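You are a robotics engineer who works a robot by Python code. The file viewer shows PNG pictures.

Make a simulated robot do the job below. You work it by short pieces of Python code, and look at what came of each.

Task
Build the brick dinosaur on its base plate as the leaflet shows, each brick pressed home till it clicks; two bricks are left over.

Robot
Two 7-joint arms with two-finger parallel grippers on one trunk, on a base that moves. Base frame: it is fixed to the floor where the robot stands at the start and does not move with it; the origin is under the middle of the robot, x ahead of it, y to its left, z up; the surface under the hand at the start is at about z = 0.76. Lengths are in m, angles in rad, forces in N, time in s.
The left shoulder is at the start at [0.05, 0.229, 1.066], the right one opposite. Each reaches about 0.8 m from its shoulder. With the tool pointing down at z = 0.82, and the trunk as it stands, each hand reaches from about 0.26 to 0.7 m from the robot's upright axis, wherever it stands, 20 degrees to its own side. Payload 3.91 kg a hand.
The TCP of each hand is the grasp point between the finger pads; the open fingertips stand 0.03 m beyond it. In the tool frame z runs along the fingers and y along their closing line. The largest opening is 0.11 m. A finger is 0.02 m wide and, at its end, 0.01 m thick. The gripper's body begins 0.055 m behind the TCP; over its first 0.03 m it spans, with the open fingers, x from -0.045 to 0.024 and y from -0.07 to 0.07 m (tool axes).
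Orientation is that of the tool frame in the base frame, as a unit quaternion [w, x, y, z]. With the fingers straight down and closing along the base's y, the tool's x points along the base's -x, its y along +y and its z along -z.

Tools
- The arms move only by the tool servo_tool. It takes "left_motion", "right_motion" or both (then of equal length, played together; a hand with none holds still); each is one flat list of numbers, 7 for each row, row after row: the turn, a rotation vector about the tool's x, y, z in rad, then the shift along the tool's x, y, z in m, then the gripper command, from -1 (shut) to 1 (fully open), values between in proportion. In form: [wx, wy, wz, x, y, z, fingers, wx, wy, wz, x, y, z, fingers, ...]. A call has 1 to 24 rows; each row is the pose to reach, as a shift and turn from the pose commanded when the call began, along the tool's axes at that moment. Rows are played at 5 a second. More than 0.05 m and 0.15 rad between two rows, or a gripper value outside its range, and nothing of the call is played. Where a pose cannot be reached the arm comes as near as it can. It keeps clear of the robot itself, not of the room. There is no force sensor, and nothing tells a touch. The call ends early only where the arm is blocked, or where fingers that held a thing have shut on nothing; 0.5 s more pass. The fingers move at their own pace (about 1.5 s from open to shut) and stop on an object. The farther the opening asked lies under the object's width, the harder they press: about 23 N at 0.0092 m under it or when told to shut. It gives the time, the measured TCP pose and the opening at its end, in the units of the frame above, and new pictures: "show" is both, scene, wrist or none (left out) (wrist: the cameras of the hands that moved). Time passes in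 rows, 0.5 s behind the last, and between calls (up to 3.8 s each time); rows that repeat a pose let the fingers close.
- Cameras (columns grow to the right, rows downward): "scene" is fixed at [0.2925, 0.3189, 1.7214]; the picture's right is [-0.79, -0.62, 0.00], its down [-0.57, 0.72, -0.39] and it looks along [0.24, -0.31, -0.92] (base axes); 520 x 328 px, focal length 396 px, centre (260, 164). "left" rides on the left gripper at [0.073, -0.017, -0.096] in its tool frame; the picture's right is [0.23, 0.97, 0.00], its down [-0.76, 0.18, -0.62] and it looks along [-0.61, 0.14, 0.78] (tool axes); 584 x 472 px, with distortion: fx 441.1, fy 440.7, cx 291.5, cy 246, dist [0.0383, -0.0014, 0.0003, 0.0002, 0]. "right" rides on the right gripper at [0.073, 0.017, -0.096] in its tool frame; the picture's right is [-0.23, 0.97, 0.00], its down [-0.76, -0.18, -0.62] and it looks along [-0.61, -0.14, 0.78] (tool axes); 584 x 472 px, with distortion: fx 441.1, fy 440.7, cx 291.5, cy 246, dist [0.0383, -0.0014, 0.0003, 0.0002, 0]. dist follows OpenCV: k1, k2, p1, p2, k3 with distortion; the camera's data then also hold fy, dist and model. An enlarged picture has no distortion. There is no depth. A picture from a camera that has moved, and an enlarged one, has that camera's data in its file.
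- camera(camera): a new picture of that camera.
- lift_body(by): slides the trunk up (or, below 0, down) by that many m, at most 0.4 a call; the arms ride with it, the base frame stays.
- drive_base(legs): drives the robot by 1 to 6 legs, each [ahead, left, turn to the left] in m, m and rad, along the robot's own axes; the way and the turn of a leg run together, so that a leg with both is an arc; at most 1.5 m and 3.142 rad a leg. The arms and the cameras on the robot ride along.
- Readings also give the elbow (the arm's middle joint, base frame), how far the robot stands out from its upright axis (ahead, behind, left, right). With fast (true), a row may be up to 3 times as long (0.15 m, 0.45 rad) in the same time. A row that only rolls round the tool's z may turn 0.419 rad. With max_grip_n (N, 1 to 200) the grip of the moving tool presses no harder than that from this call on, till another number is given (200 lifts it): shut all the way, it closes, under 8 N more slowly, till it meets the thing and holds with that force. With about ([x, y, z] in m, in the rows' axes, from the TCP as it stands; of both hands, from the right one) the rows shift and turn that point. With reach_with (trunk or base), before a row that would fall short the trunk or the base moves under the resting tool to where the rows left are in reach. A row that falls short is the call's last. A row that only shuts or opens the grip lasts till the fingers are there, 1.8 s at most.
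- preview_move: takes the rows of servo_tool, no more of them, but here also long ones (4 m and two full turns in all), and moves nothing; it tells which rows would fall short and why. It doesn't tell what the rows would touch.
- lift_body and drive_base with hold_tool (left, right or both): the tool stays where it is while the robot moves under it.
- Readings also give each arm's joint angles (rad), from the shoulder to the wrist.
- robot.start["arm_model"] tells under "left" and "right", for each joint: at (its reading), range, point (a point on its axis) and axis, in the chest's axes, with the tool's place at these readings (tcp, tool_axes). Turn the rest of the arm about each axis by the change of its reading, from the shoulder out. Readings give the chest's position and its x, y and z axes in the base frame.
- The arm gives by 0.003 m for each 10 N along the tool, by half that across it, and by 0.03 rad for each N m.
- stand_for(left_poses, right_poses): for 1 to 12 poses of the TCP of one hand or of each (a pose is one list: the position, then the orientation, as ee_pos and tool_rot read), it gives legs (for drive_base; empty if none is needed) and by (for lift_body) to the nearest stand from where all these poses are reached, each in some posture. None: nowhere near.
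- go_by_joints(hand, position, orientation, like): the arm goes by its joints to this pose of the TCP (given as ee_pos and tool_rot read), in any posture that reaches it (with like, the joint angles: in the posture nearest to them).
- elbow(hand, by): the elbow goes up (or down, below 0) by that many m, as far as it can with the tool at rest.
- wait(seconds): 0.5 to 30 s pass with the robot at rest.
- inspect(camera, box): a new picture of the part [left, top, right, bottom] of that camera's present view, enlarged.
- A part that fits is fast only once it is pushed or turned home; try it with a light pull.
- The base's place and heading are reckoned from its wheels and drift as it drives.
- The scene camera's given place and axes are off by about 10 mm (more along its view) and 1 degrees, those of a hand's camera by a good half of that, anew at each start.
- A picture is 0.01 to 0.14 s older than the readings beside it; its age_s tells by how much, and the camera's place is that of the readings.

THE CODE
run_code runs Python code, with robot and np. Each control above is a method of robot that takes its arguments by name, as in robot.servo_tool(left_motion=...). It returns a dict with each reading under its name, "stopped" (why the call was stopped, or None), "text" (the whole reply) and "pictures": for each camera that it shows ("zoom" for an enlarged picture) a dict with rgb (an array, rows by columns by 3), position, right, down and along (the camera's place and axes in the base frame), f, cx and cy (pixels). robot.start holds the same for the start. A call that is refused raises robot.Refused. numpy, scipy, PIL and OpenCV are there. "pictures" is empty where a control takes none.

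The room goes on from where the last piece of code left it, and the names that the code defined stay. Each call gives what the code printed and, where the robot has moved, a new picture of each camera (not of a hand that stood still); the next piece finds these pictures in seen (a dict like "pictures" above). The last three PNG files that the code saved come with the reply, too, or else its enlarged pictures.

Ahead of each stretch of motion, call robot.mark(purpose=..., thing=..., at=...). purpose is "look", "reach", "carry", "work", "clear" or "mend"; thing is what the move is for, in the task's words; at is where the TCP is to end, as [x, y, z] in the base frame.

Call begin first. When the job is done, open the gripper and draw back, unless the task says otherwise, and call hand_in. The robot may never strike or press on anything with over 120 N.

Request:
begin()

```text
The code runs in /workdir/runs/start0.
t: 0.0
left_ee_pos: [0.39, 0.2352, 1.0176]
left_tool_rot: [0.0, -0.001, 1.0, 0.0]
left_width: 0.11
left_joint angles: [1.728, 0.963, -1.281, 1.977, -1.311, 1.915, -2.07]
left_elbow: [0.2393, 0.4736, 1.1017]
right_ee_pos: [0.4025, -0.1031, 1.0198]
right_tool_rot: [0.001, 0.001, 1.0, 0.0]
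right_width: 0.1101
right_joint angles: [1.759, 0.562, -1.332, 1.84, -1.319, 1.85, -1.808]
right_elbow: [0.3157, -0.379, 1.1217]
trunk travel left (down, up): [-0.286, 0.217]
robot x, y, heading: [-0.0001, -0.0011, -0.003]
stands out: [0.449, 0.295, 0.54, 0.441]
chest position: [0.0004, -0.0005, 1.0668]
chest axes: [[1.0, 0.0, 0.0], [0.0, 1.0, 0.0], [0.0, 0.0, 1.0]]
at 0 s; pictures: scene, right, left
```

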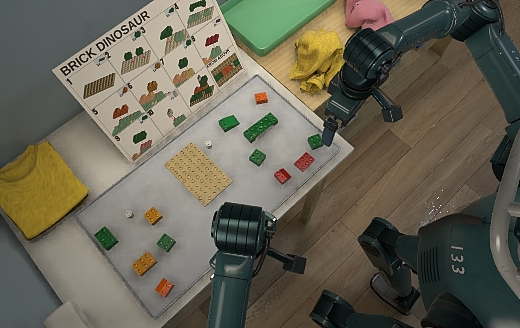

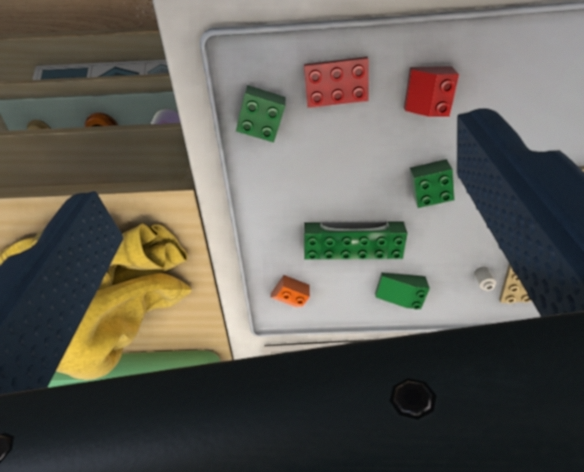

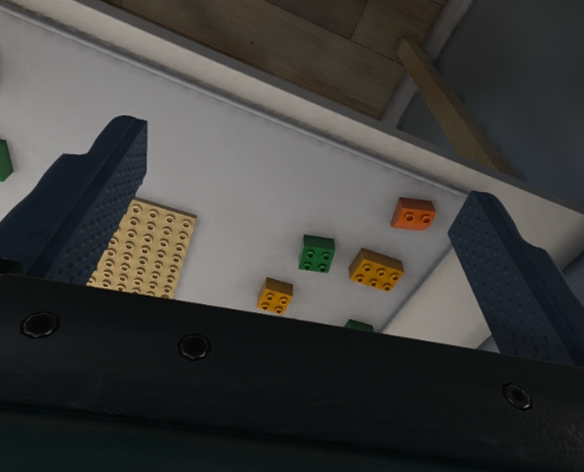

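```python
from PIL import Image
import os
def save(p,name,scale=1):
    im=Image.fromarray(np.asarray(p['rgb']).astype(np.uint8))
    if scale!=1: im=im.resize((int(im.width*scale),int(im.height*scale)),Image.LANCZOS)
    im.save(name)
r=robot.inspect(camera='scene',box=[50,0,250,165])
print(r['text']); z=r['pictures']['zoom']; print({k:v for k,v in z.items() if k!='rgb'}, z['rgb'].shape)
save(z,'leaf.png')
print(robot.start.keys())
print({k:v for k,v in robot.start['pictures']['scene'].items() if k!='rgb'})
print({k:v for k,v in robot.start['pictures']['left'].items() if k!='rgb'})
print({k:v for k,v in robot.start['pictures']['right'].items() if k!='rgb'})
print(robot.start['arm_model'])
```

```text
1.99 times; it has an f, cx and cy of its own
{'position': array([0.2925, 0.3189, 1.7214]), 'right': array([-0.7866, -0.6174,  0.    ]), 'down': array([-0.568 ,  0.7238, -0.3918]), 'along': array([ 0.2419, -0.3082, -0.9201]), 'f': 787.5, 'cx': 478.7, 'cy': 326.0, 'age_s': 0.098} (328, 520, 3)
dict_keys(['stopped', 'text', 't', 'left_ee_pos', 'left_tool_rot', 'left_width', 'left_joint angles', 'left_elbow', 'right_ee_pos', 'right_tool_rot', 'right_width', 'right_joint angles', 'right_elbow', 'trunk travel left (down, up)', 'robot x, y, heading', 'stands out', 'chest position', 'chest axes', 'pictures', 'arm_model'])
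{'position': array([0.2925, 0.3189, 1.7214]), 'right': array([-0.7866, -0.6174,  0.    ]), 'down': array([-0.568 ,  0.7238, -0.3918]), 'along': array([ 0.2419, -0.3082, -0.9201]), 'f': 396.1, 'cx': 260.0, 'cy': 164.0, 'age_s': 0.098}
{'position': array([0.3173, 0.219 , 1.1146]), 'right': array([-0.2288,  0.9735,  0.0017]), 'down': array([0.7618, 0.1779, 0.6229]), 'along': array([ 0.606 ,  0.1439, -0.7823]), 'f': 441.1, 'cx': 291.5, 'cy': 246.0, 'fy': 440.7, 'dist': array([ 0.0383, -0.0014,  0.0003,  0.0002,  0.    ]), 'model': 'radial', 'age_s': 0.087}
{'position': array([ 0.3307, -0.0876,  1.1164]), 'right': array([ 2.257e-01,  9.742e-01, -1.000e-04]), 'down': array([ 0.7617, -0.1764,  0.6235]), 'along': array([ 0.6074, -0.1409, -0.7818]), 'f': 441.1, 'cx': 291.5, 'cy': 246.0, 'fy': 440.7, 'dist': array([ 0.0383, -0.0014,  0.0003,  0.0002,  0.    ]), 'model': 'radial', 'age_s': 0.087}
{'left': {'at': [1.72788, 0.96412, -1.28194, 1.97676, -1.31109, 1.91393, -2.06944], 'range': [[-1.15192, 2.96706], [-0.40143, 2.56563], [-2.56563, 2.56563], [0.03491, 2.51327], [-2.86234, 2.86234], [-2.00713, 2.00713], [-3.00197, 3.00197]], 'point': [[0.05, 0.1646, 0.0], [0.05, 0.229, 0.0], [0.1024, 0.3054, 0.0083], [0.2392, 0.4728, 0.0357], [0.2987, 0.4042, 0.0729], [0.3907, 0.2356, 0.1415], [0.3907, 0.2356, 0.0865]], 'axis': [[0.0, -1.0, 0.0], [-0.1565, 0.0, 0.9877], [-0.5631, -0.8216, -0.0892], [0.3812, -0.1624, -0.9101], [-0.4513, 0.8265, -0.3365], [0.8777, 0.4792, 0.0], [0.0, 0.0001, 1.0]], 'slides': [False, False, False, False, False, False, False], 'tcp': [0.3907, 0.2356, -0.0485], 'tool_axes': [[-1.0, -0.0011, 0.0], [-0.0011, 1.0, -0.0001], [0.0, -0.0001, -1.0]]}, 'right': {'at': [1.75859, 0.56217, -1.33151, 1.83975, -1.31895, 1.85005, -1.80886], 'range': [[-1.15192, 2.96706], [-0.40143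, 2.56563], [-2.56563, 2.56563], [0.03491, 2.51327], [-2.86234, 2.86234], [-2.00713, 2.00713], [-3.00197, 3.00197]], 'point': [[0.05, -0.1646, 0.0], [0.05, -0.229, 0.0], [0.1273, -0.2786, 0.0147], [0.317, -0.3778, 0.0555], [0.3573, -0.294, 0.0868], [0.4035, -0.1035, 0.143], [0.4036, -0.1035, 0.088]], 'axis': [[0.0, -1.0, 0.0], [0.1866, 0.0, -0.9824], [0.8312, -0.533, 0.1579], [-0.3054, -0.2005, 0.9309], [0.2269, 0.9341, 0.2757], [-0.9717, 0.2362, -0.0003], [0.0003, -0.0001, -1.0]], 'slides': [False, False, False, False, False, False, False], 'tcp': [0.4036, -0.1035, -0.047], 'tool_axes': [[-1.0, 0.0003, -0.0003], [0.0003, 1.0, -0.0001], [0.0003, -0.0001, -1.0]]}}
at 0 s; pictures: leaf.png
```

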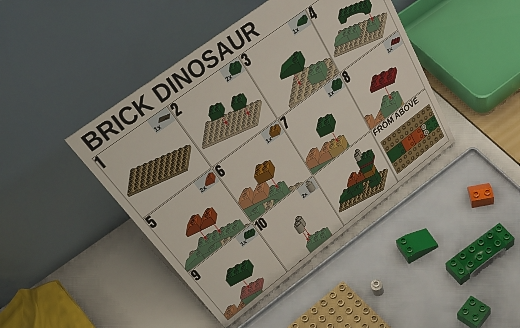

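```python
import cv2
def mosaic(cam,box,S=6,tw=86,th=54):
    base=robot.camera(camera=cam)['pictures'][cam]
    l,t,r_,b=box
    W=int((r_-l)*S);H=int((b-t)*S)
    out=np.zeros((H,W,3),np.float32); wt=np.zeros((H,W),np.float32)
    f=base['f']*S; cx=(base['cx']-l)*S; cy=(base['cy']-t)*S
    Hh,Ww=base['rgb'].shape[:2]
    ys=list(range(t,b,th-4)); xs=list(range(l,r_,tw-4))
    for y in ys:
        for x in xs:
            x0=min(x,Ww-tw); y0=min(y,Hh-th)
            z=robot.inspect(camera=cam,box=[x0,y0,x0+tw,y0+th])['pictures']['zoom']
            s=f/z['f']
            M=np.array([[s,0,cx-s*z['cx']],[0,s,cy-s*z['cy']]])
            out+=cv2.warpAffine(z['rgb'].astype(np.float32),M,(W,H),flags=cv2.INTER_LINEAR)
            wt+=cv2.warpAffine(np.ones(z['rgb'].shape[:2],np.float32),M,(W,H),flags=cv2.INTER_LINEAR)
    out/=np.maximum(wt,1e-3)[...,None]
    d=dict(base); d.update(rgb=np.clip(out,0,255).astype(np.uint8),f=f,cx=cx,cy=cy)
    for k in ('dist','fy','model'): d.pop(k,None)
    return d
M0=mosaic('scene',[40,0,370,328])
print(M0['rgb'].shape)
save(M0,'M0.png')
Image.fromarray(M0['rgb'][0:1020,0:1300]).save('leaf.png')
```

```text
(1968, 1980, 3)
at 0 s; pictures: M0.png, leaf.png
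```

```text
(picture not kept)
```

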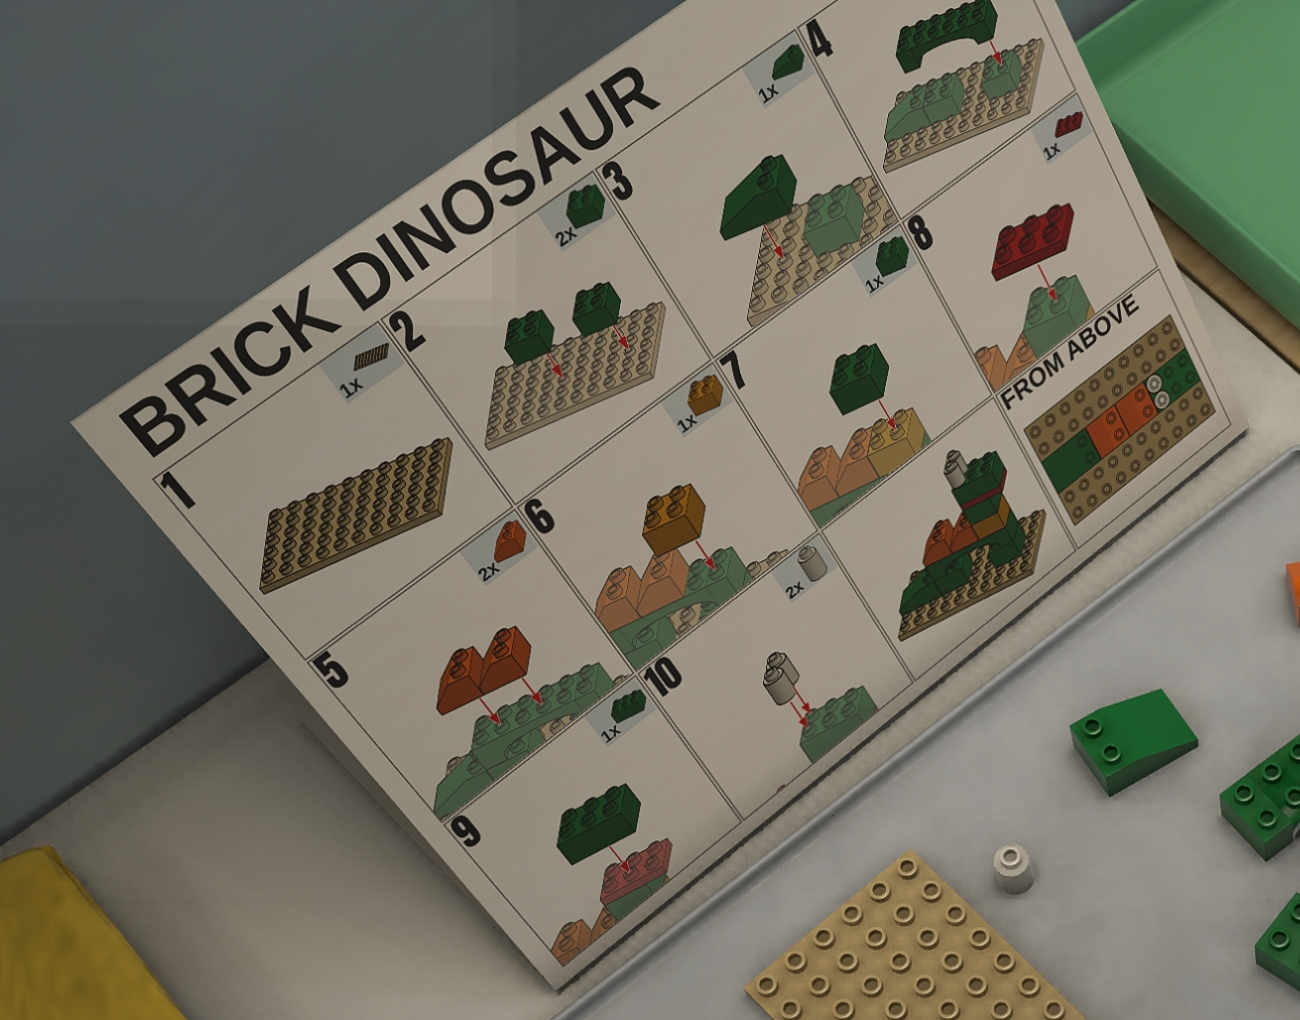

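```python
# grid corners of the leaflet in the mosaic
src=np.float32([[153,477],[799,30],[1076,549],[565,966]])  # top-left of panel 1, top-left of panel4, bottom between 11/12, bottom-left
pw,ph=760,700
dst=np.float32([[20,20],[20+3*pw,20],[20+3*pw,20+3*ph],[20,20+3*ph]])
Hm=cv2.getPerspectiveTransform(src,dst)
L=cv2.warpPerspective(M0['rgb'],Hm,(4*pw+60,3*ph+60),flags=cv2.INTER_CUBIC)
L=np.clip((L/255.)**0.75*1.25*255,0,255).astype(np.uint8)
Image.fromarray(L[:ph+40,pw:]).save('l1.png')
Image.fromarray(L[ph:2*ph+40]).save('l2.png')
Image.fromarray(L[2*ph:]).save('l3.png')
```

```text
at 0 s; pictures: none, as the robot has not moved
```

```python
print(os.getcwd(), os.listdir('.'))
```

```text
/workdir/runs/start0 ['l1.png', 'now.json', '.link', 'leaf.png', 'l2.png', '.new', 'l3.png', 'M0.png', '.mark', '.shown', 'printed.txt', 'pics']
at 0 s; pictures: none, as the robot has not moved
```

View /workdir/runs/start0/l1.png

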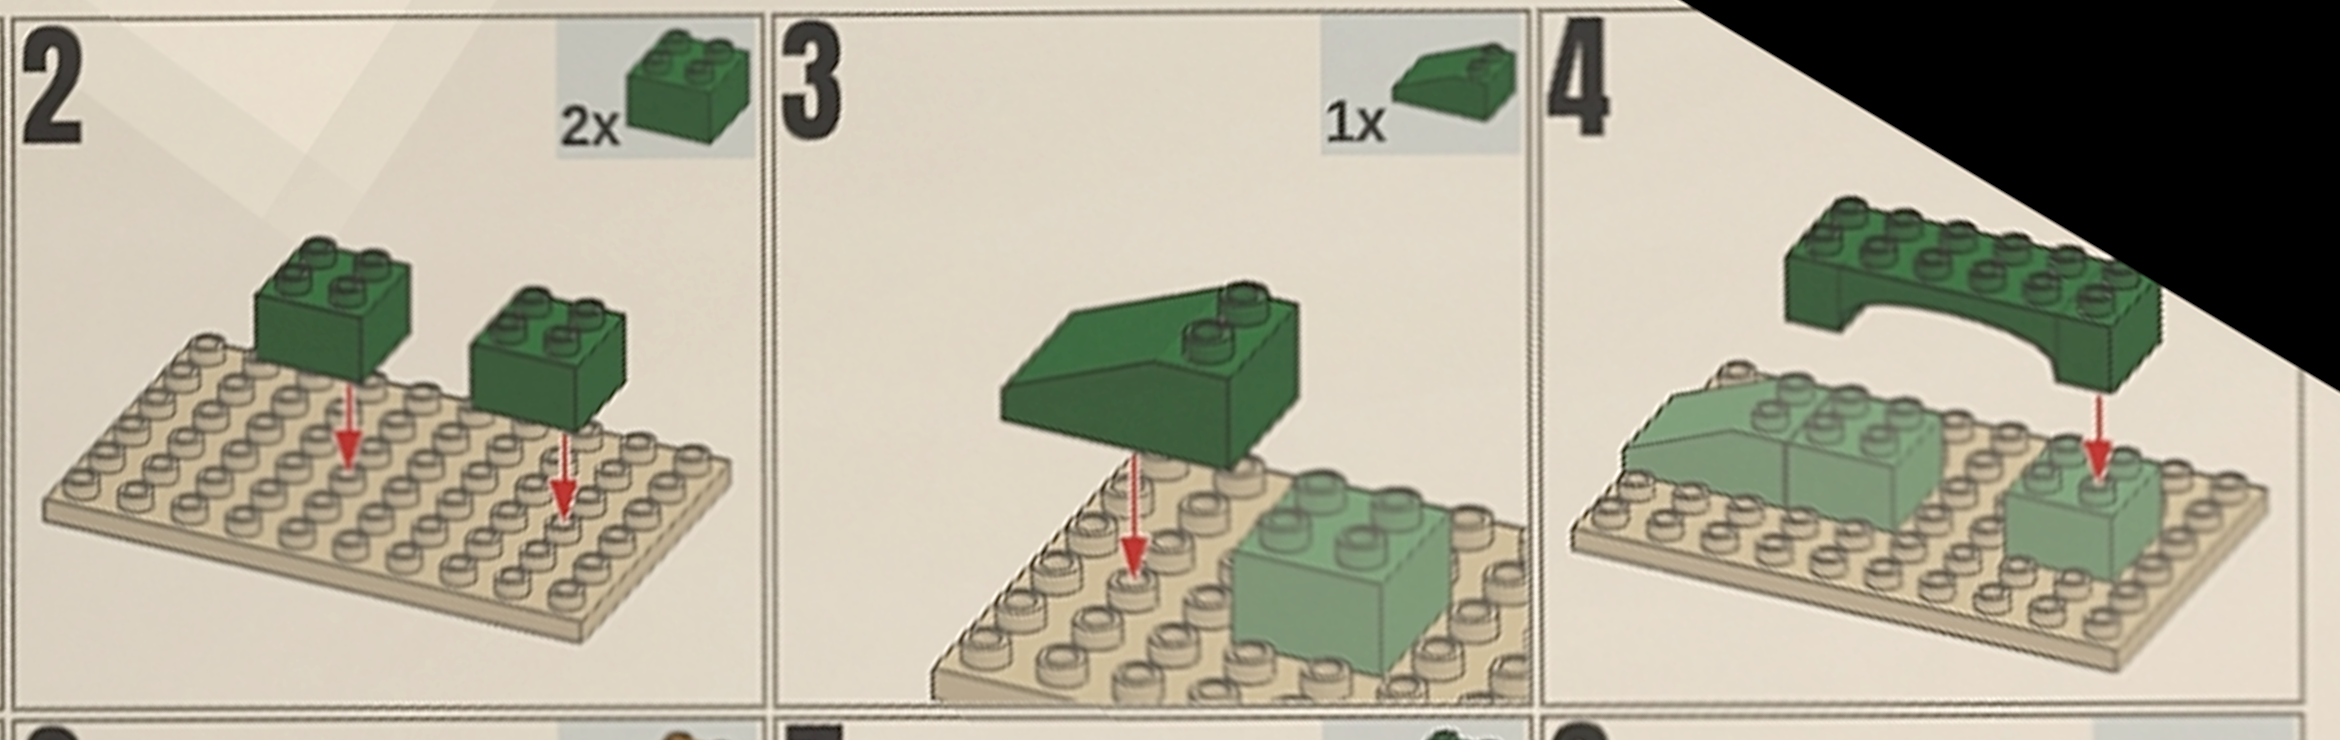

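View /workdir/runs/start0/l2.png

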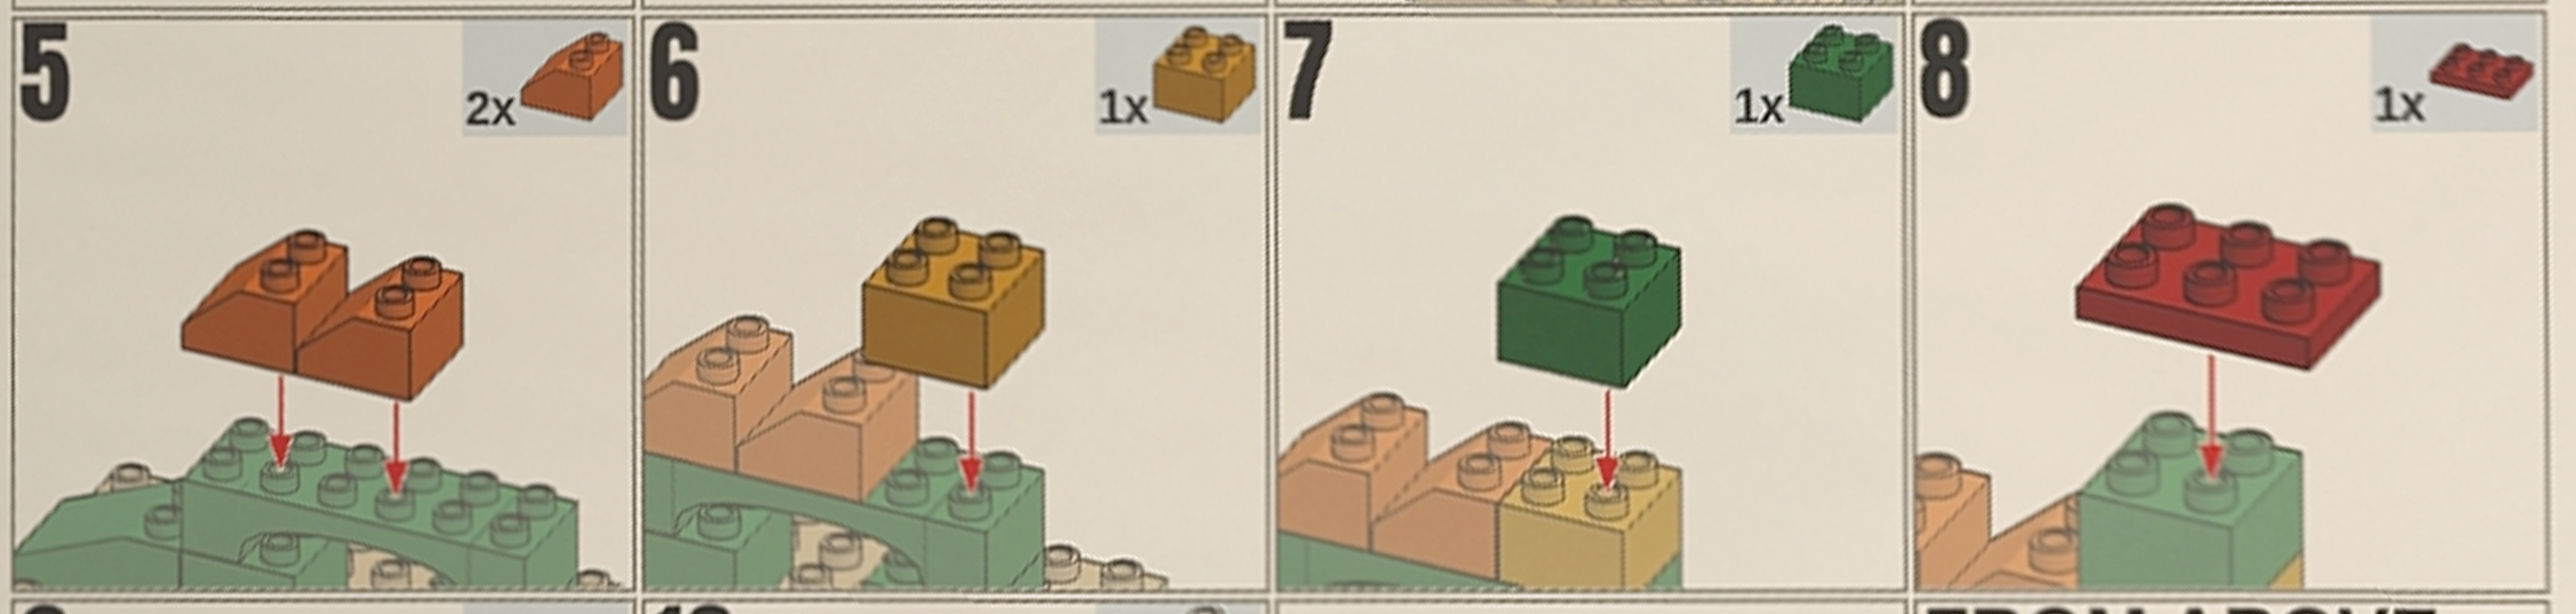

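View /workdir/runs/start0/l3.png

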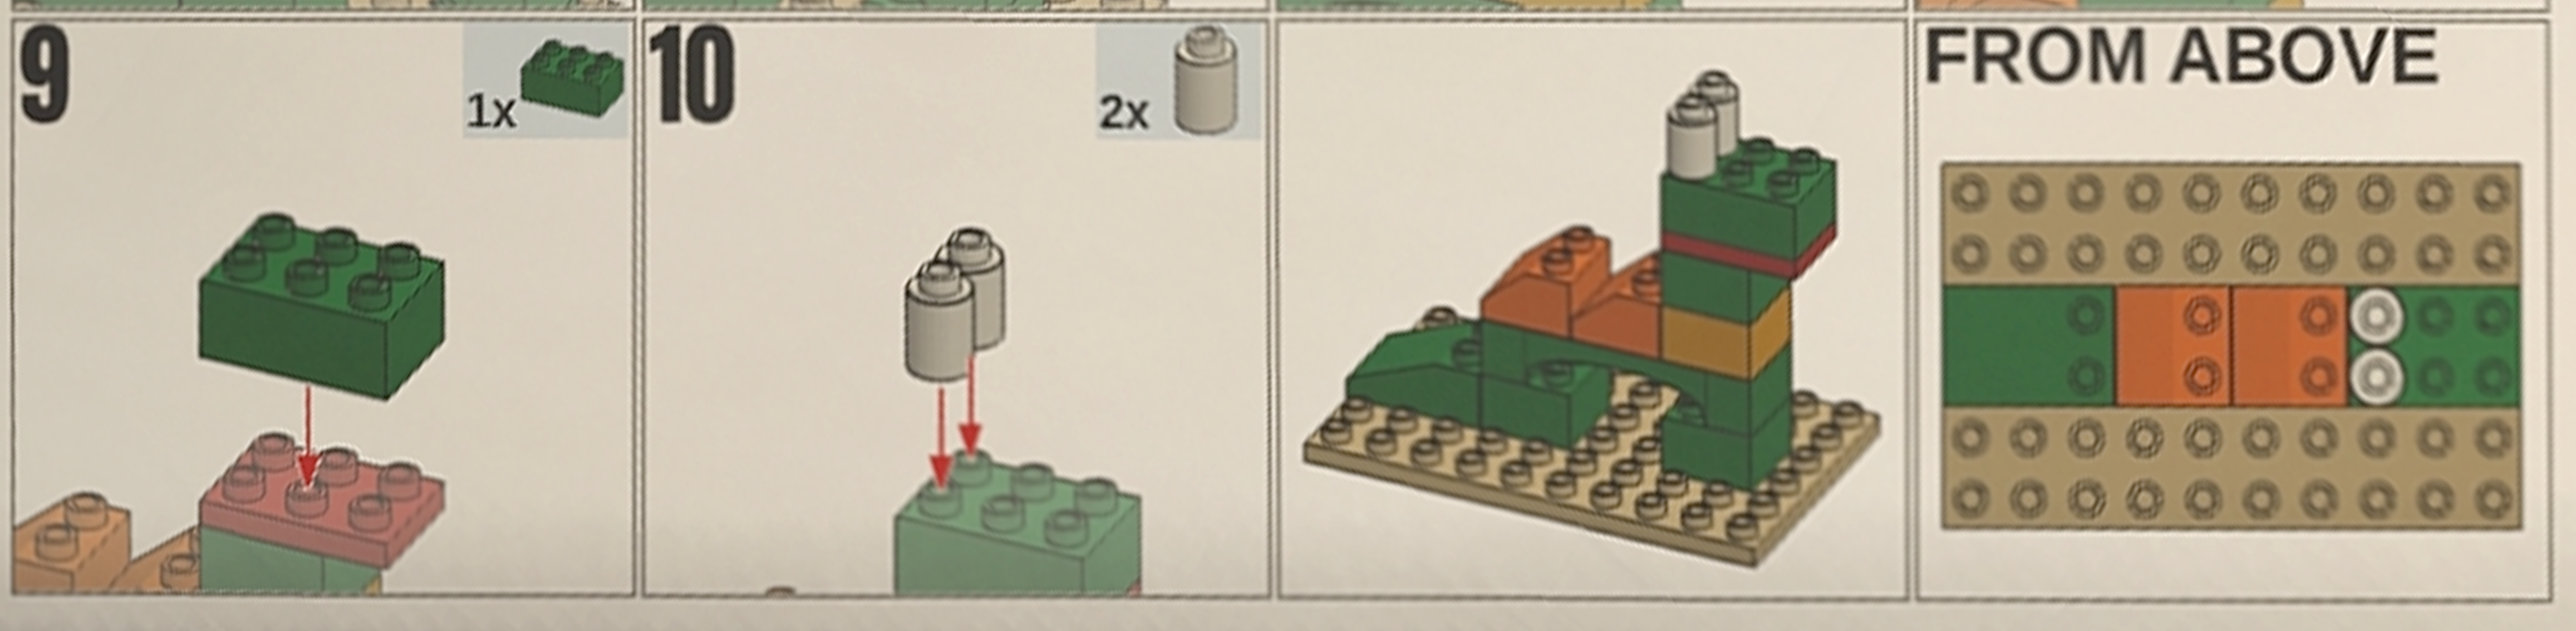

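```python
from scipy.spatial.transform import Rotation as Rot
from scipy.optimize import least_squares
np.set_printoptions(precision=5,suppress=True,linewidth=160)
def orth(R):
    U,_,Vt=np.linalg.svd(R); return U@Vt
def camRT(p):
    return orth(np.stack([p['right'],p['down'],p['along']],1)), np.array(p['position'],float)
def proj(p,P,RT=None):
    R,t=camRT(p) if RT is None else RT
    Q=(np.asarray(P,float)-t)@R
    return np.stack([p['f']*Q[...,0]/Q[...,2]+p['cx'],p['f']*Q[...,1]/Q[...,2]+p['cy']],-1)
def back(p,uv,z,RT=None):
    R,t=camRT(p) if RT is None else RT
    uv=np.asarray(uv,float)
    d=np.stack([(uv[...,0]-p['cx'])/p['f'],(uv[...,1]-p['cy'])/p['f'],np.ones(uv.shape[:-1])],-1)@R.T
    return t+d*((z-t[2])/d[...,2])[...,None]
def topview(p,x0,x1,y0,y1,z,res=0.0004,RT=None,grid=0.05):
    xs=np.arange(x1,x0,-res); ys=np.arange(y1,y0,-res)
    Y,X=np.meshgrid(ys,xs)
    uv=proj(p,np.stack([X,Y,np.full_like(X,z)],-1),RT).astype(np.float32)
    im=cv2.remap(p['rgb'],uv[...,0],uv[...,1],cv2.INTER_CUBIC)
    if grid:
        for g in np.arange(np.ceil(x0/grid)*grid,x1,grid):
            r=int(round((x1-g)/res)); cv2.line(im,(0,r),(im.shape[1],r),(255,255,0),1); cv2.putText(im,'%.3f'%g,(2,r-3),0,0.5,(255,255,255),1)
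        for g in np.arange(np.ceil(y0/grid)*grid,y1,grid):
            c=int(round((y1-g)/res)); cv2.line(im,(c,0),(c,im.shape[0]),(255,255,0),1); cv2.putText(im,'%.3f'%g,(c+2,14),0,0.5,(255,255,255),1)
    return im
T=topview(M0,0.3,0.85,-0.3,0.5,0.775,0.0005)
Image.fromarray(T).save('top.png')
for k in robot.start:
    if k not in('pictures','arm_model','text'): print(k,repr(robot.start[k]))
z=robot.inspect(camera='right',box=[200,100,394,257]); print(z['text']); z=z['pictures']['zoom']; print({k:v for k,v in z.items() if k!='rgb'}, z['rgb'].shape)
```

```text
stopped None
t 0.0
left_ee_pos [0.39, 0.2352, 1.0176]
left_tool_rot [0.0, -0.001, 1.0, 0.0]
left_width 0.11
left_joint angles [1.728, 0.963, -1.281, 1.977, -1.311, 1.915, -2.07]
left_elbow [0.2393, 0.4736, 1.1017]
right_ee_pos [0.4025, -0.1031, 1.0198]
right_tool_rot [0.001, 0.001, 1.0, 0.0]
right_width 0.1101
right_joint angles [1.759, 0.562, -1.332, 1.84, -1.319, 1.85, -1.808]
right_elbow [0.3157, -0.379, 1.1217]
trunk travel left (down, up) [-0.286, 0.217]
robot x, y, heading [-0.0001, -0.0011, -0.003]
stands out [0.449, 0.295, 0.54, 0.441]
chest position [0.0004, -0.0005, 1.0668]
chest axes [[1.0, 0.0, 0.0], [0.0, 1.0, 0.0], [0.0, 0.0, 1.0]]
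3.02 times; it has an f, cx and cy of its own
{'position': array([ 0.3307, -0.0876,  1.1164]), 'right': array([ 0.2257,  0.9742, -0.0001]), 'down': array([ 0.7617, -0.1764,  0.6235]), 'along': array([ 0.6074, -0.1409, -0.7818]), 'f': 1330.0, 'cx': 275.5, 'cy': 440.2, 'age_s': 0.087} (475, 584, 3)
at 0 s; pictures: top.png
```

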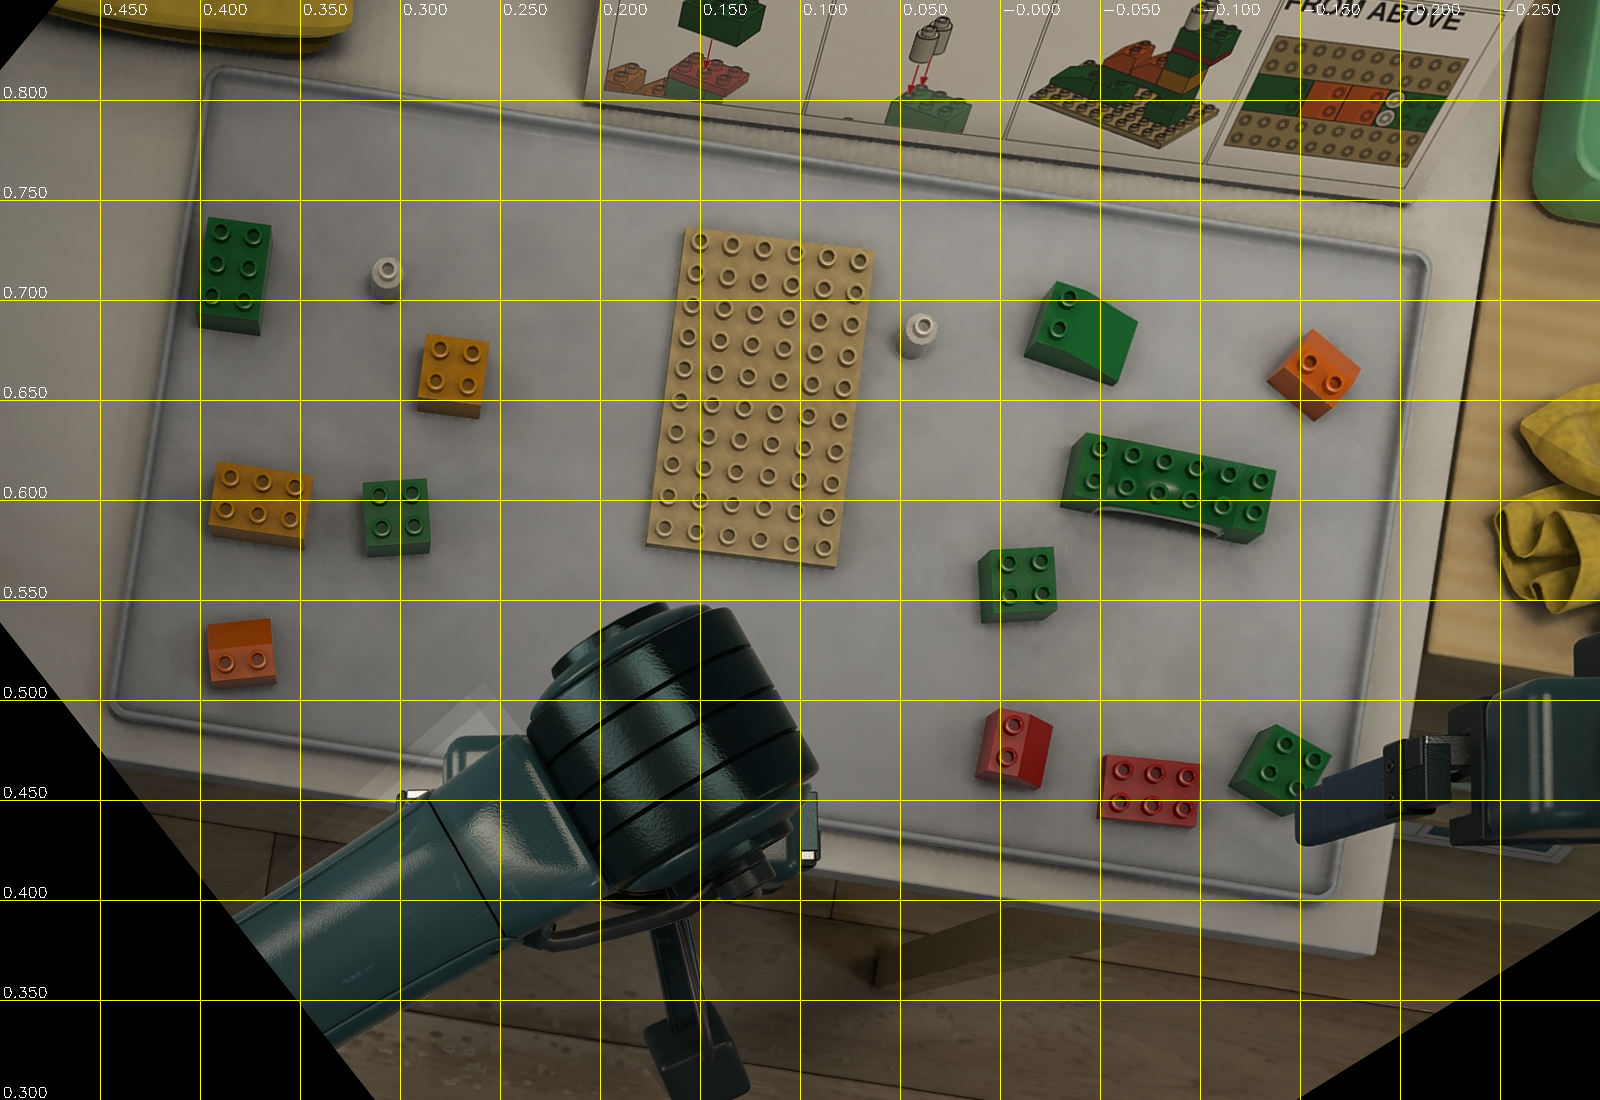

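```python
def hmosaic(cam,box=(0,0,584,400),S=3):
    tw=int(584/S); th=int(472/S)
    return mosaic(cam,list(box),S=S,tw=tw,th=th)
R0=hmosaic('right'); L0=hmosaic('left')
save(R0,'R0.png'); save(L0,'L0.png')
B0=mosaic('scene',[260,60,520,328],S=4,tw=130,th=82); save(B0,'B0.png')
```

```text
at 0 s; pictures: R0.png, L0.png, B0.png
```

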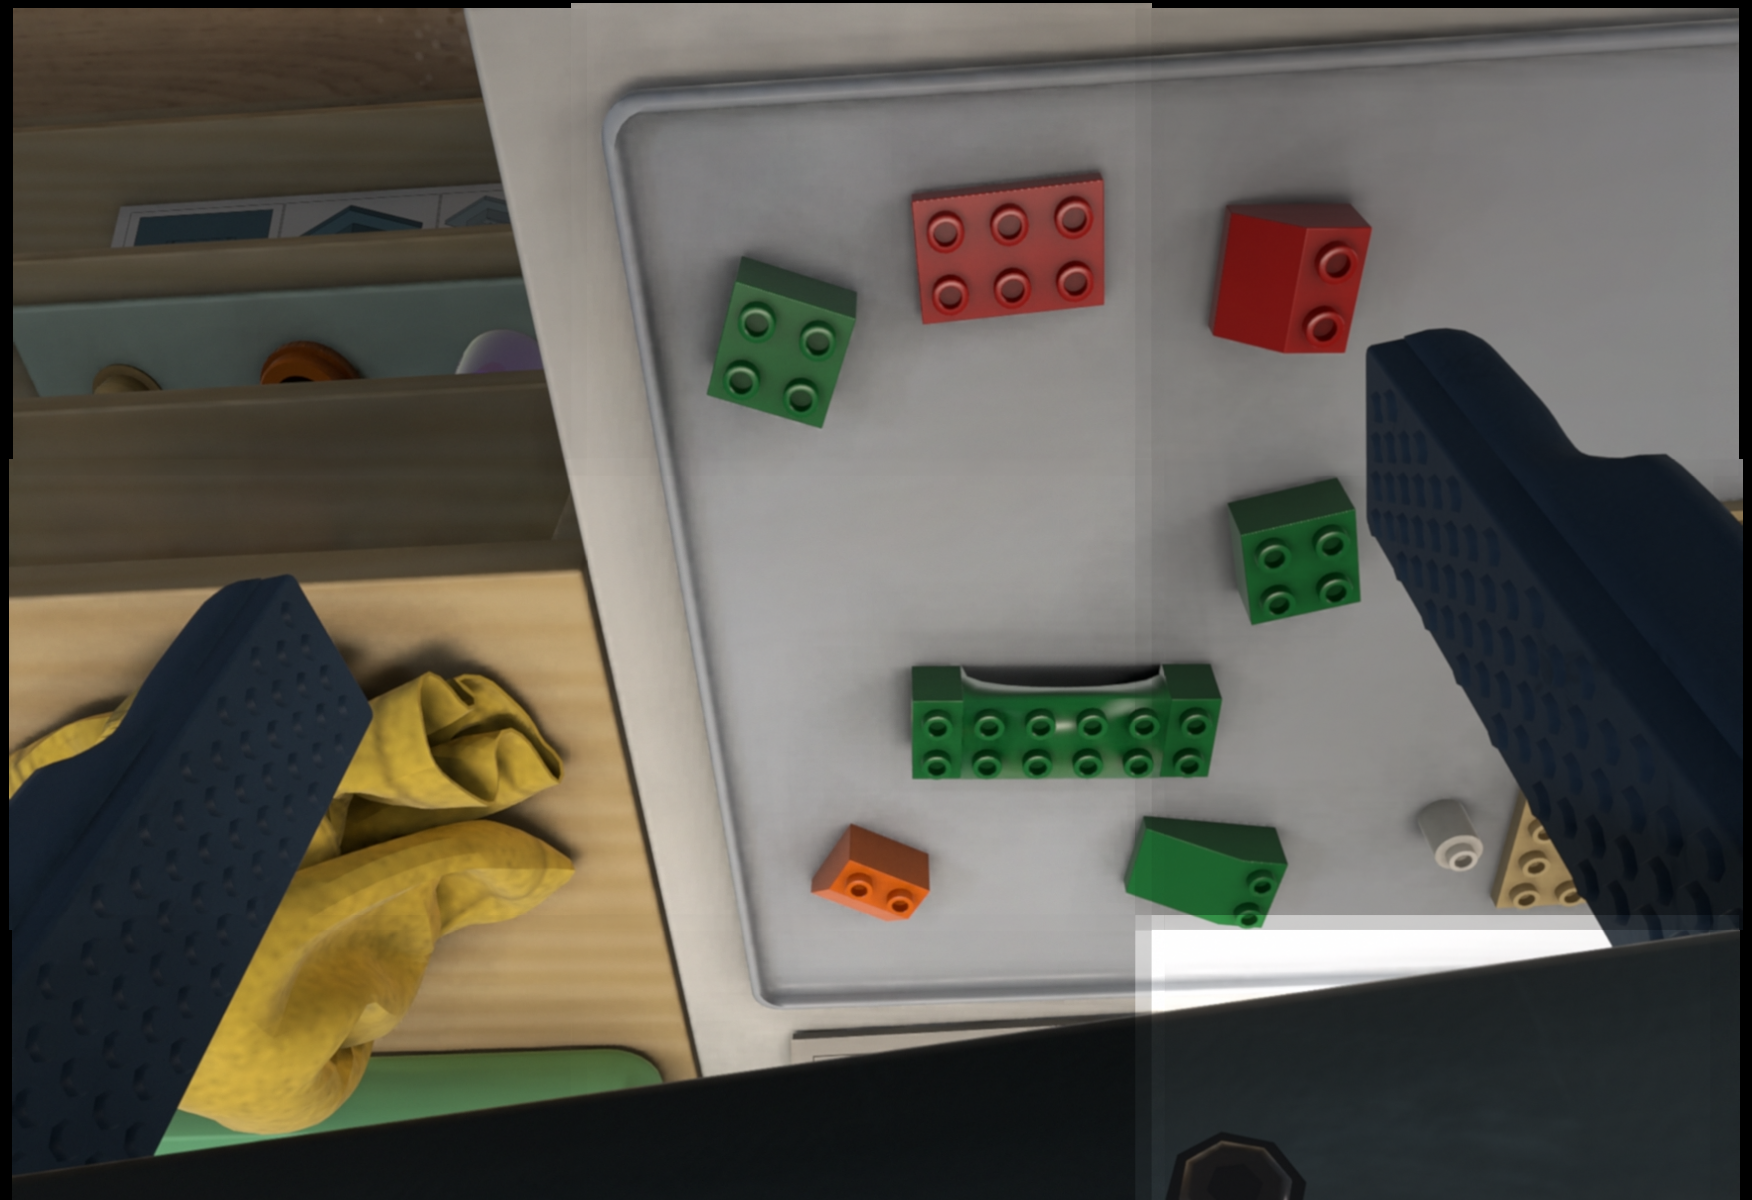

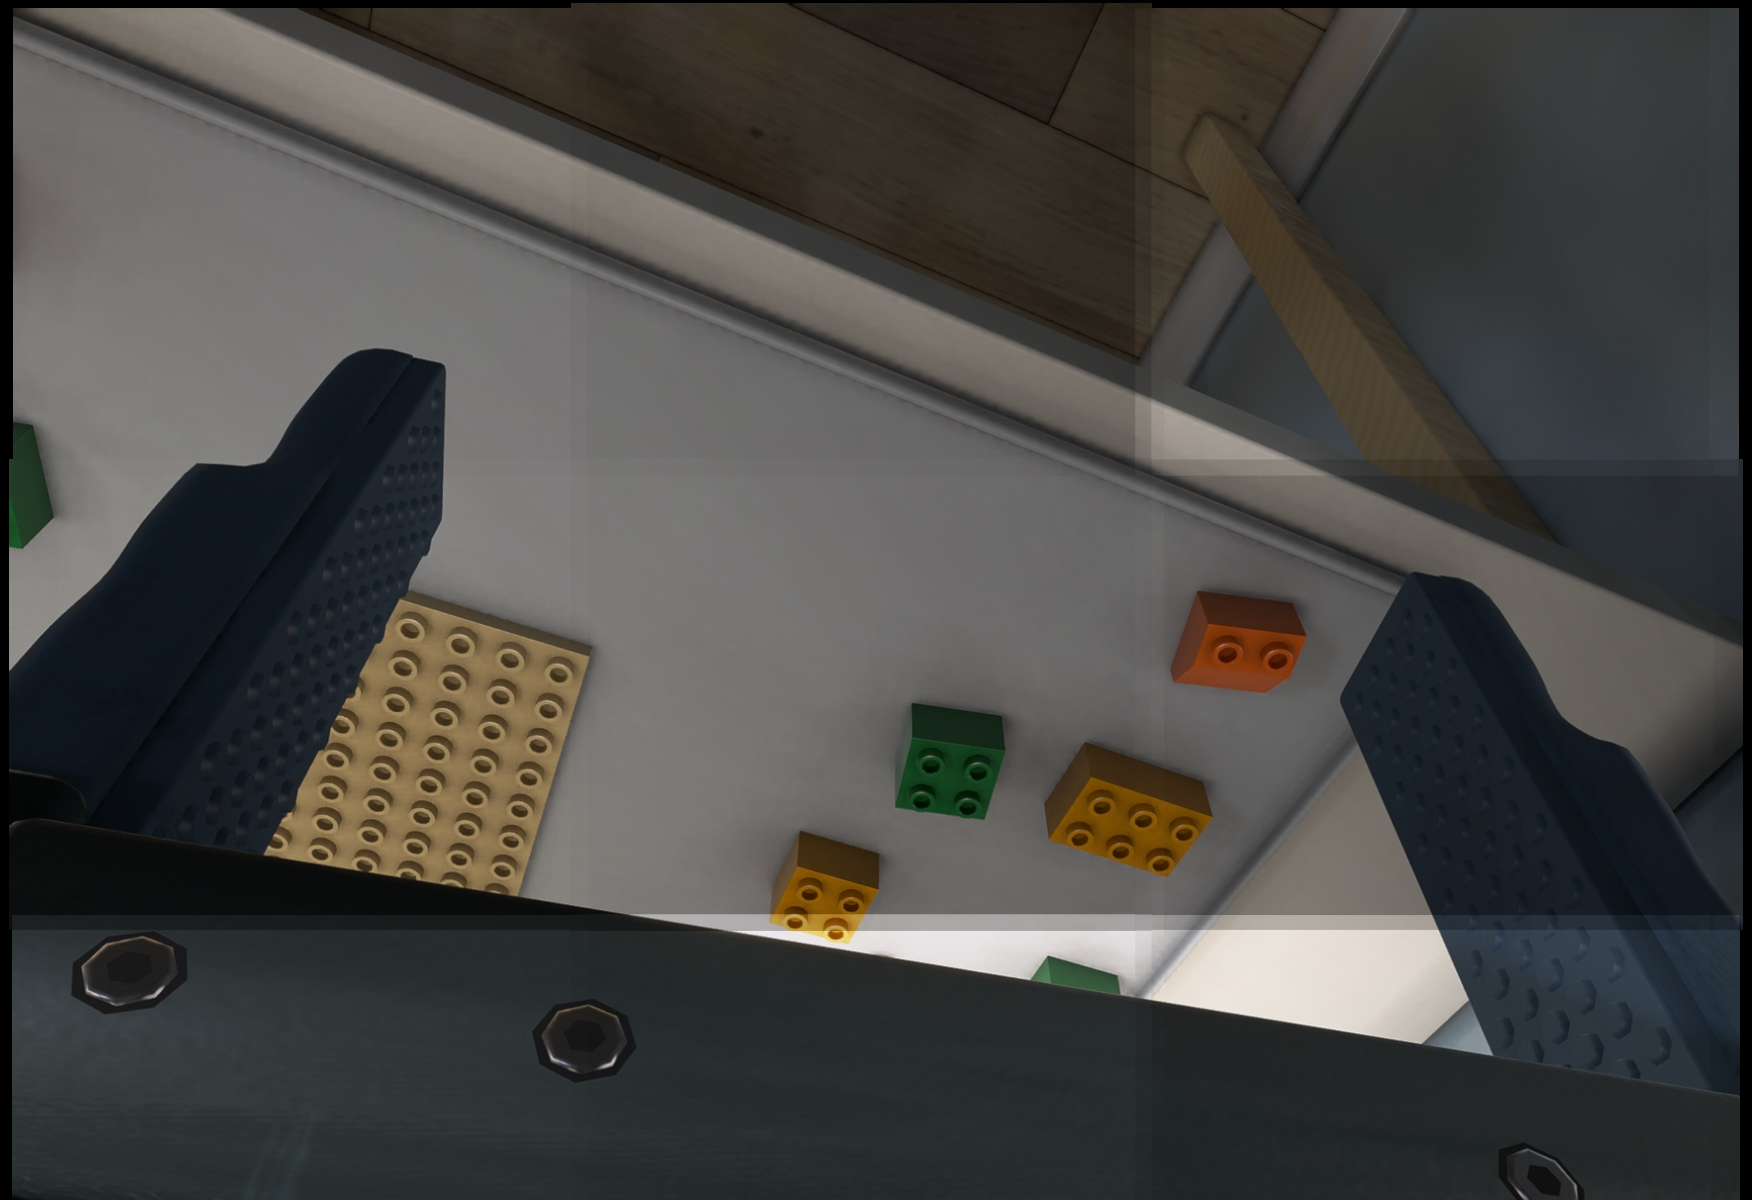

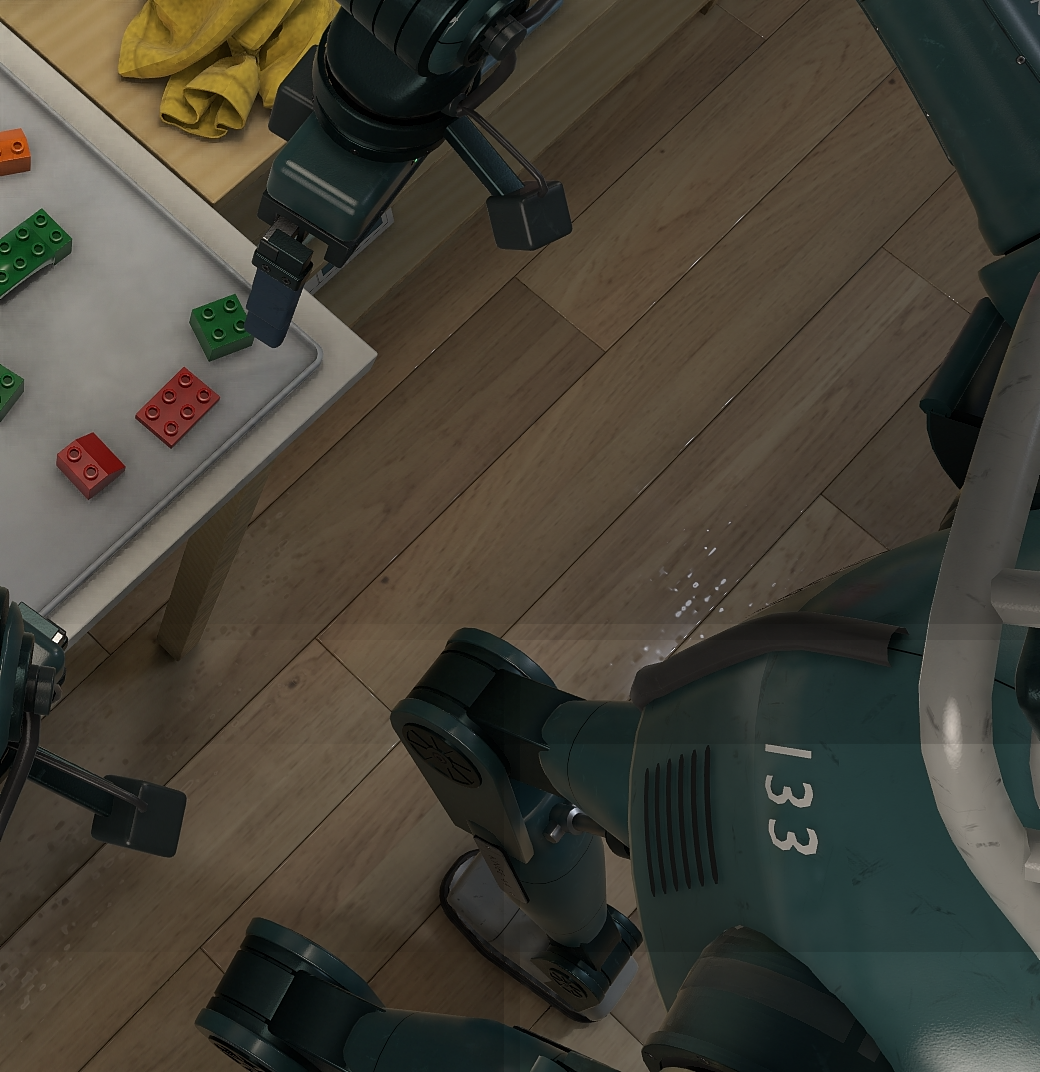

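```python
print('wall foot',back(L0,[[1140,358],[1338,10]],0))
print('left leg foot',back(L0,[[1185,150],[1205,115],[1240,125]],0))
print('right leg foot',back(B0,[[157,638],[178,659]],0))
print('table edge',back(L0,[[300,8],[1740,620]],0.735),back(B0,[[377,353],[60,650]],0.755))
for zz in (0.35,0.45,0.55): print('knee',zz,back(B0,[[392,712],[462,630],[198,1020],[255,920]],zz))
for zz in (0.8,0.9,1.0): print('belly',zz,back(B0,[[630,850],[640,700]],zz))
print('foot',back(B0,[[445,880],[610,1015]],0.02))
def Rdown(yaw):  # tool down; yaw 0 = start orientation
    return Rot.from_euler('z',yaw).as_matrix()@np.diag([-1.,1,-1])
def quat(R):
    q=Rot.from_matrix(R).as_quat(); return [q[3],q[0],q[1],q[2]]
def q2R(q): return Rot.from_quat([q[1],q[2],q[3],q[0]]).as_matrix()
D=np.deg2rad
def pose(x,y,z,yawdeg): return [x,y,z]+[float(v) for v in quat(Rdown(D(yawdeg)))]
lp=[pose(.715,.382,.80,-8),pose(.712,.306,.8,-7),pose(.666,.272,.8,-7),pose(.595,.302,.8,3),pose(.526,.38,.8,3),pose(.70,.115,.93,-7)]
rp=[pose(.685,.04,.8,-7),pose(.685,-.045,.8,70),pose(.61,-.09,.8,79),pose(.66,-.155,.8,-40),pose(.56,-.012,.8,2),pose(.456,-.075,.8,85),pose(.465,-.145,.8,-28),pose(.70,.115,.93,-7)]
r=robot.stand_for(left_poses=lp,right_poses=rp); print(r['text'])
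```

```text
wall foot [[0.71332 0.55318 0.     ]
 [0.42318 0.60258 0.     ]]
left leg foot [[0.54245 0.5277  0.     ]
 [0.51453 0.53335 0.     ]
 [0.5151  0.56296 0.     ]]
right leg foot [[ 0.44144 -0.15421  0.     ]
 [ 0.40912 -0.14923  0.     ]]
table edge [[0.41336 0.09201 0.735  ]
 [0.49354 0.56593 0.735  ]] [[ 0.37509 -0.1981   0.755  ]
 [ 0.4192   0.09687  0.755  ]]
knee 0.35 [[ 0.21124 -0.13084  0.35   ]
 [ 0.202   -0.23145  0.35   ]
 [ 0.19895  0.17856  0.35   ]
 [ 0.20664  0.08612  0.35   ]]
knee 0.45 [[ 0.21717 -0.09804  0.45   ]
 [ 0.2086  -0.19132  0.45   ]
 [ 0.20577  0.1888   0.45   ]
 [ 0.2129   0.10309  0.45   ]]
knee 0.55 [[ 0.22309 -0.06525  0.55   ]
 [ 0.2152  -0.15119  0.55   ]
 [ 0.21259  0.19903  0.55   ]
 [ 0.21917  0.12007  0.55   ]]
belly 0.8 [[ 0.08937  0.00014  0.8    ]
 [ 0.12718 -0.07918  0.8    ]]
belly 0.9 [[ 0.11142  0.03473  0.9    ]
 [ 0.14512 -0.03598  0.9    ]]
belly 1.0 [[0.13346 0.06933 1.     ]
 [0.16306 0.00722 1.     ]]
foot [[ 0.05344 -0.12443  0.02   ]
 [-0.14667 -0.11476  0.02   ]]
legs: [[0.225, 0.225, 0.0], [0.0, 0.0, -0.262]]
by: 0.1
at 0 s; pictures: scene
```

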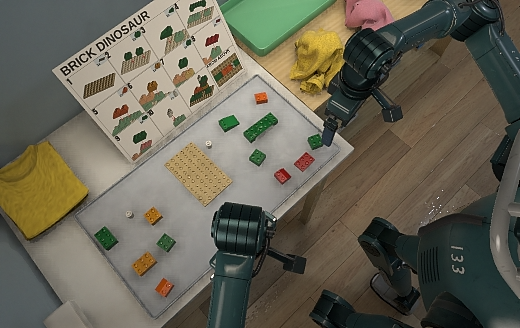

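```python
r=robot.preview_move(left_motion=[0,0,0,-0.1,0.05,0.15,1])
print(r['text']); print([k for k in r])
AM=robot.start['arm_model']
def fk(hand,q):
    m=AM[hand]; R=np.eye(3); t=np.zeros(3); pts=[]; axs=[]
    for i in range(7):
        p=np.array(m['point'][i]); a=np.array(m['axis'][i]); a=a/np.linalg.norm(a)
        pts.append(R@p+t); axs.append(R@a)
        Ri=Rot.from_rotvec(a*(q[i]-m['at'][i])).as_matrix()
        t=R@(p-Ri@p)+t; R=R@Ri
    return R@np.array(m['tcp'])+t, R@orth(np.array(m['tool_axes']).T), np.array(pts), np.array(axs)
for h in('left','right'):
    p,R,pts,axs=fk(h,AM[h]['at']); print(p,np.linalg.norm(pts[3]-pts[1]),np.linalg.norm(pts[5]-pts[3]))
    p,R,pts,axs=fk(h,[0]*7); print(p,pts)
```

```text
every row is in reach
['stopped', 'text', 'every row is in reach', 'pictures']
[ 0.3907  0.2356 -0.0485] 0.3106598944183172 0.3006821078813969
[ 0.04994  0.22912 -0.80004] [[ 0.05     0.1646   0.     ]
 [ 0.05     0.229    0.     ]
 [ 0.05     0.22897 -0.09301]
 [ 0.06993  0.22897 -0.31002]
 [ 0.0499   0.22901 -0.40609]
 [ 0.04994  0.22908 -0.61004]
 [ 0.04994  0.22909 -0.66504]]
[ 0.4036 -0.1035 -0.047 ] 0.31066169702749 0.30063098642688185
[ 0.04994 -0.22897 -0.79999] [[ 0.05    -0.1646   0.     ]
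 [ 0.05    -0.229    0.     ]
 [ 0.05001 -0.22903 -0.09301]
 [ 0.07001 -0.22896 -0.31002]
 [ 0.04999 -0.22899 -0.40607]
 [ 0.05    -0.22907 -0.60999]
 [ 0.04998 -0.22899 -0.66499]]
at 0 s; pictures: scene
```

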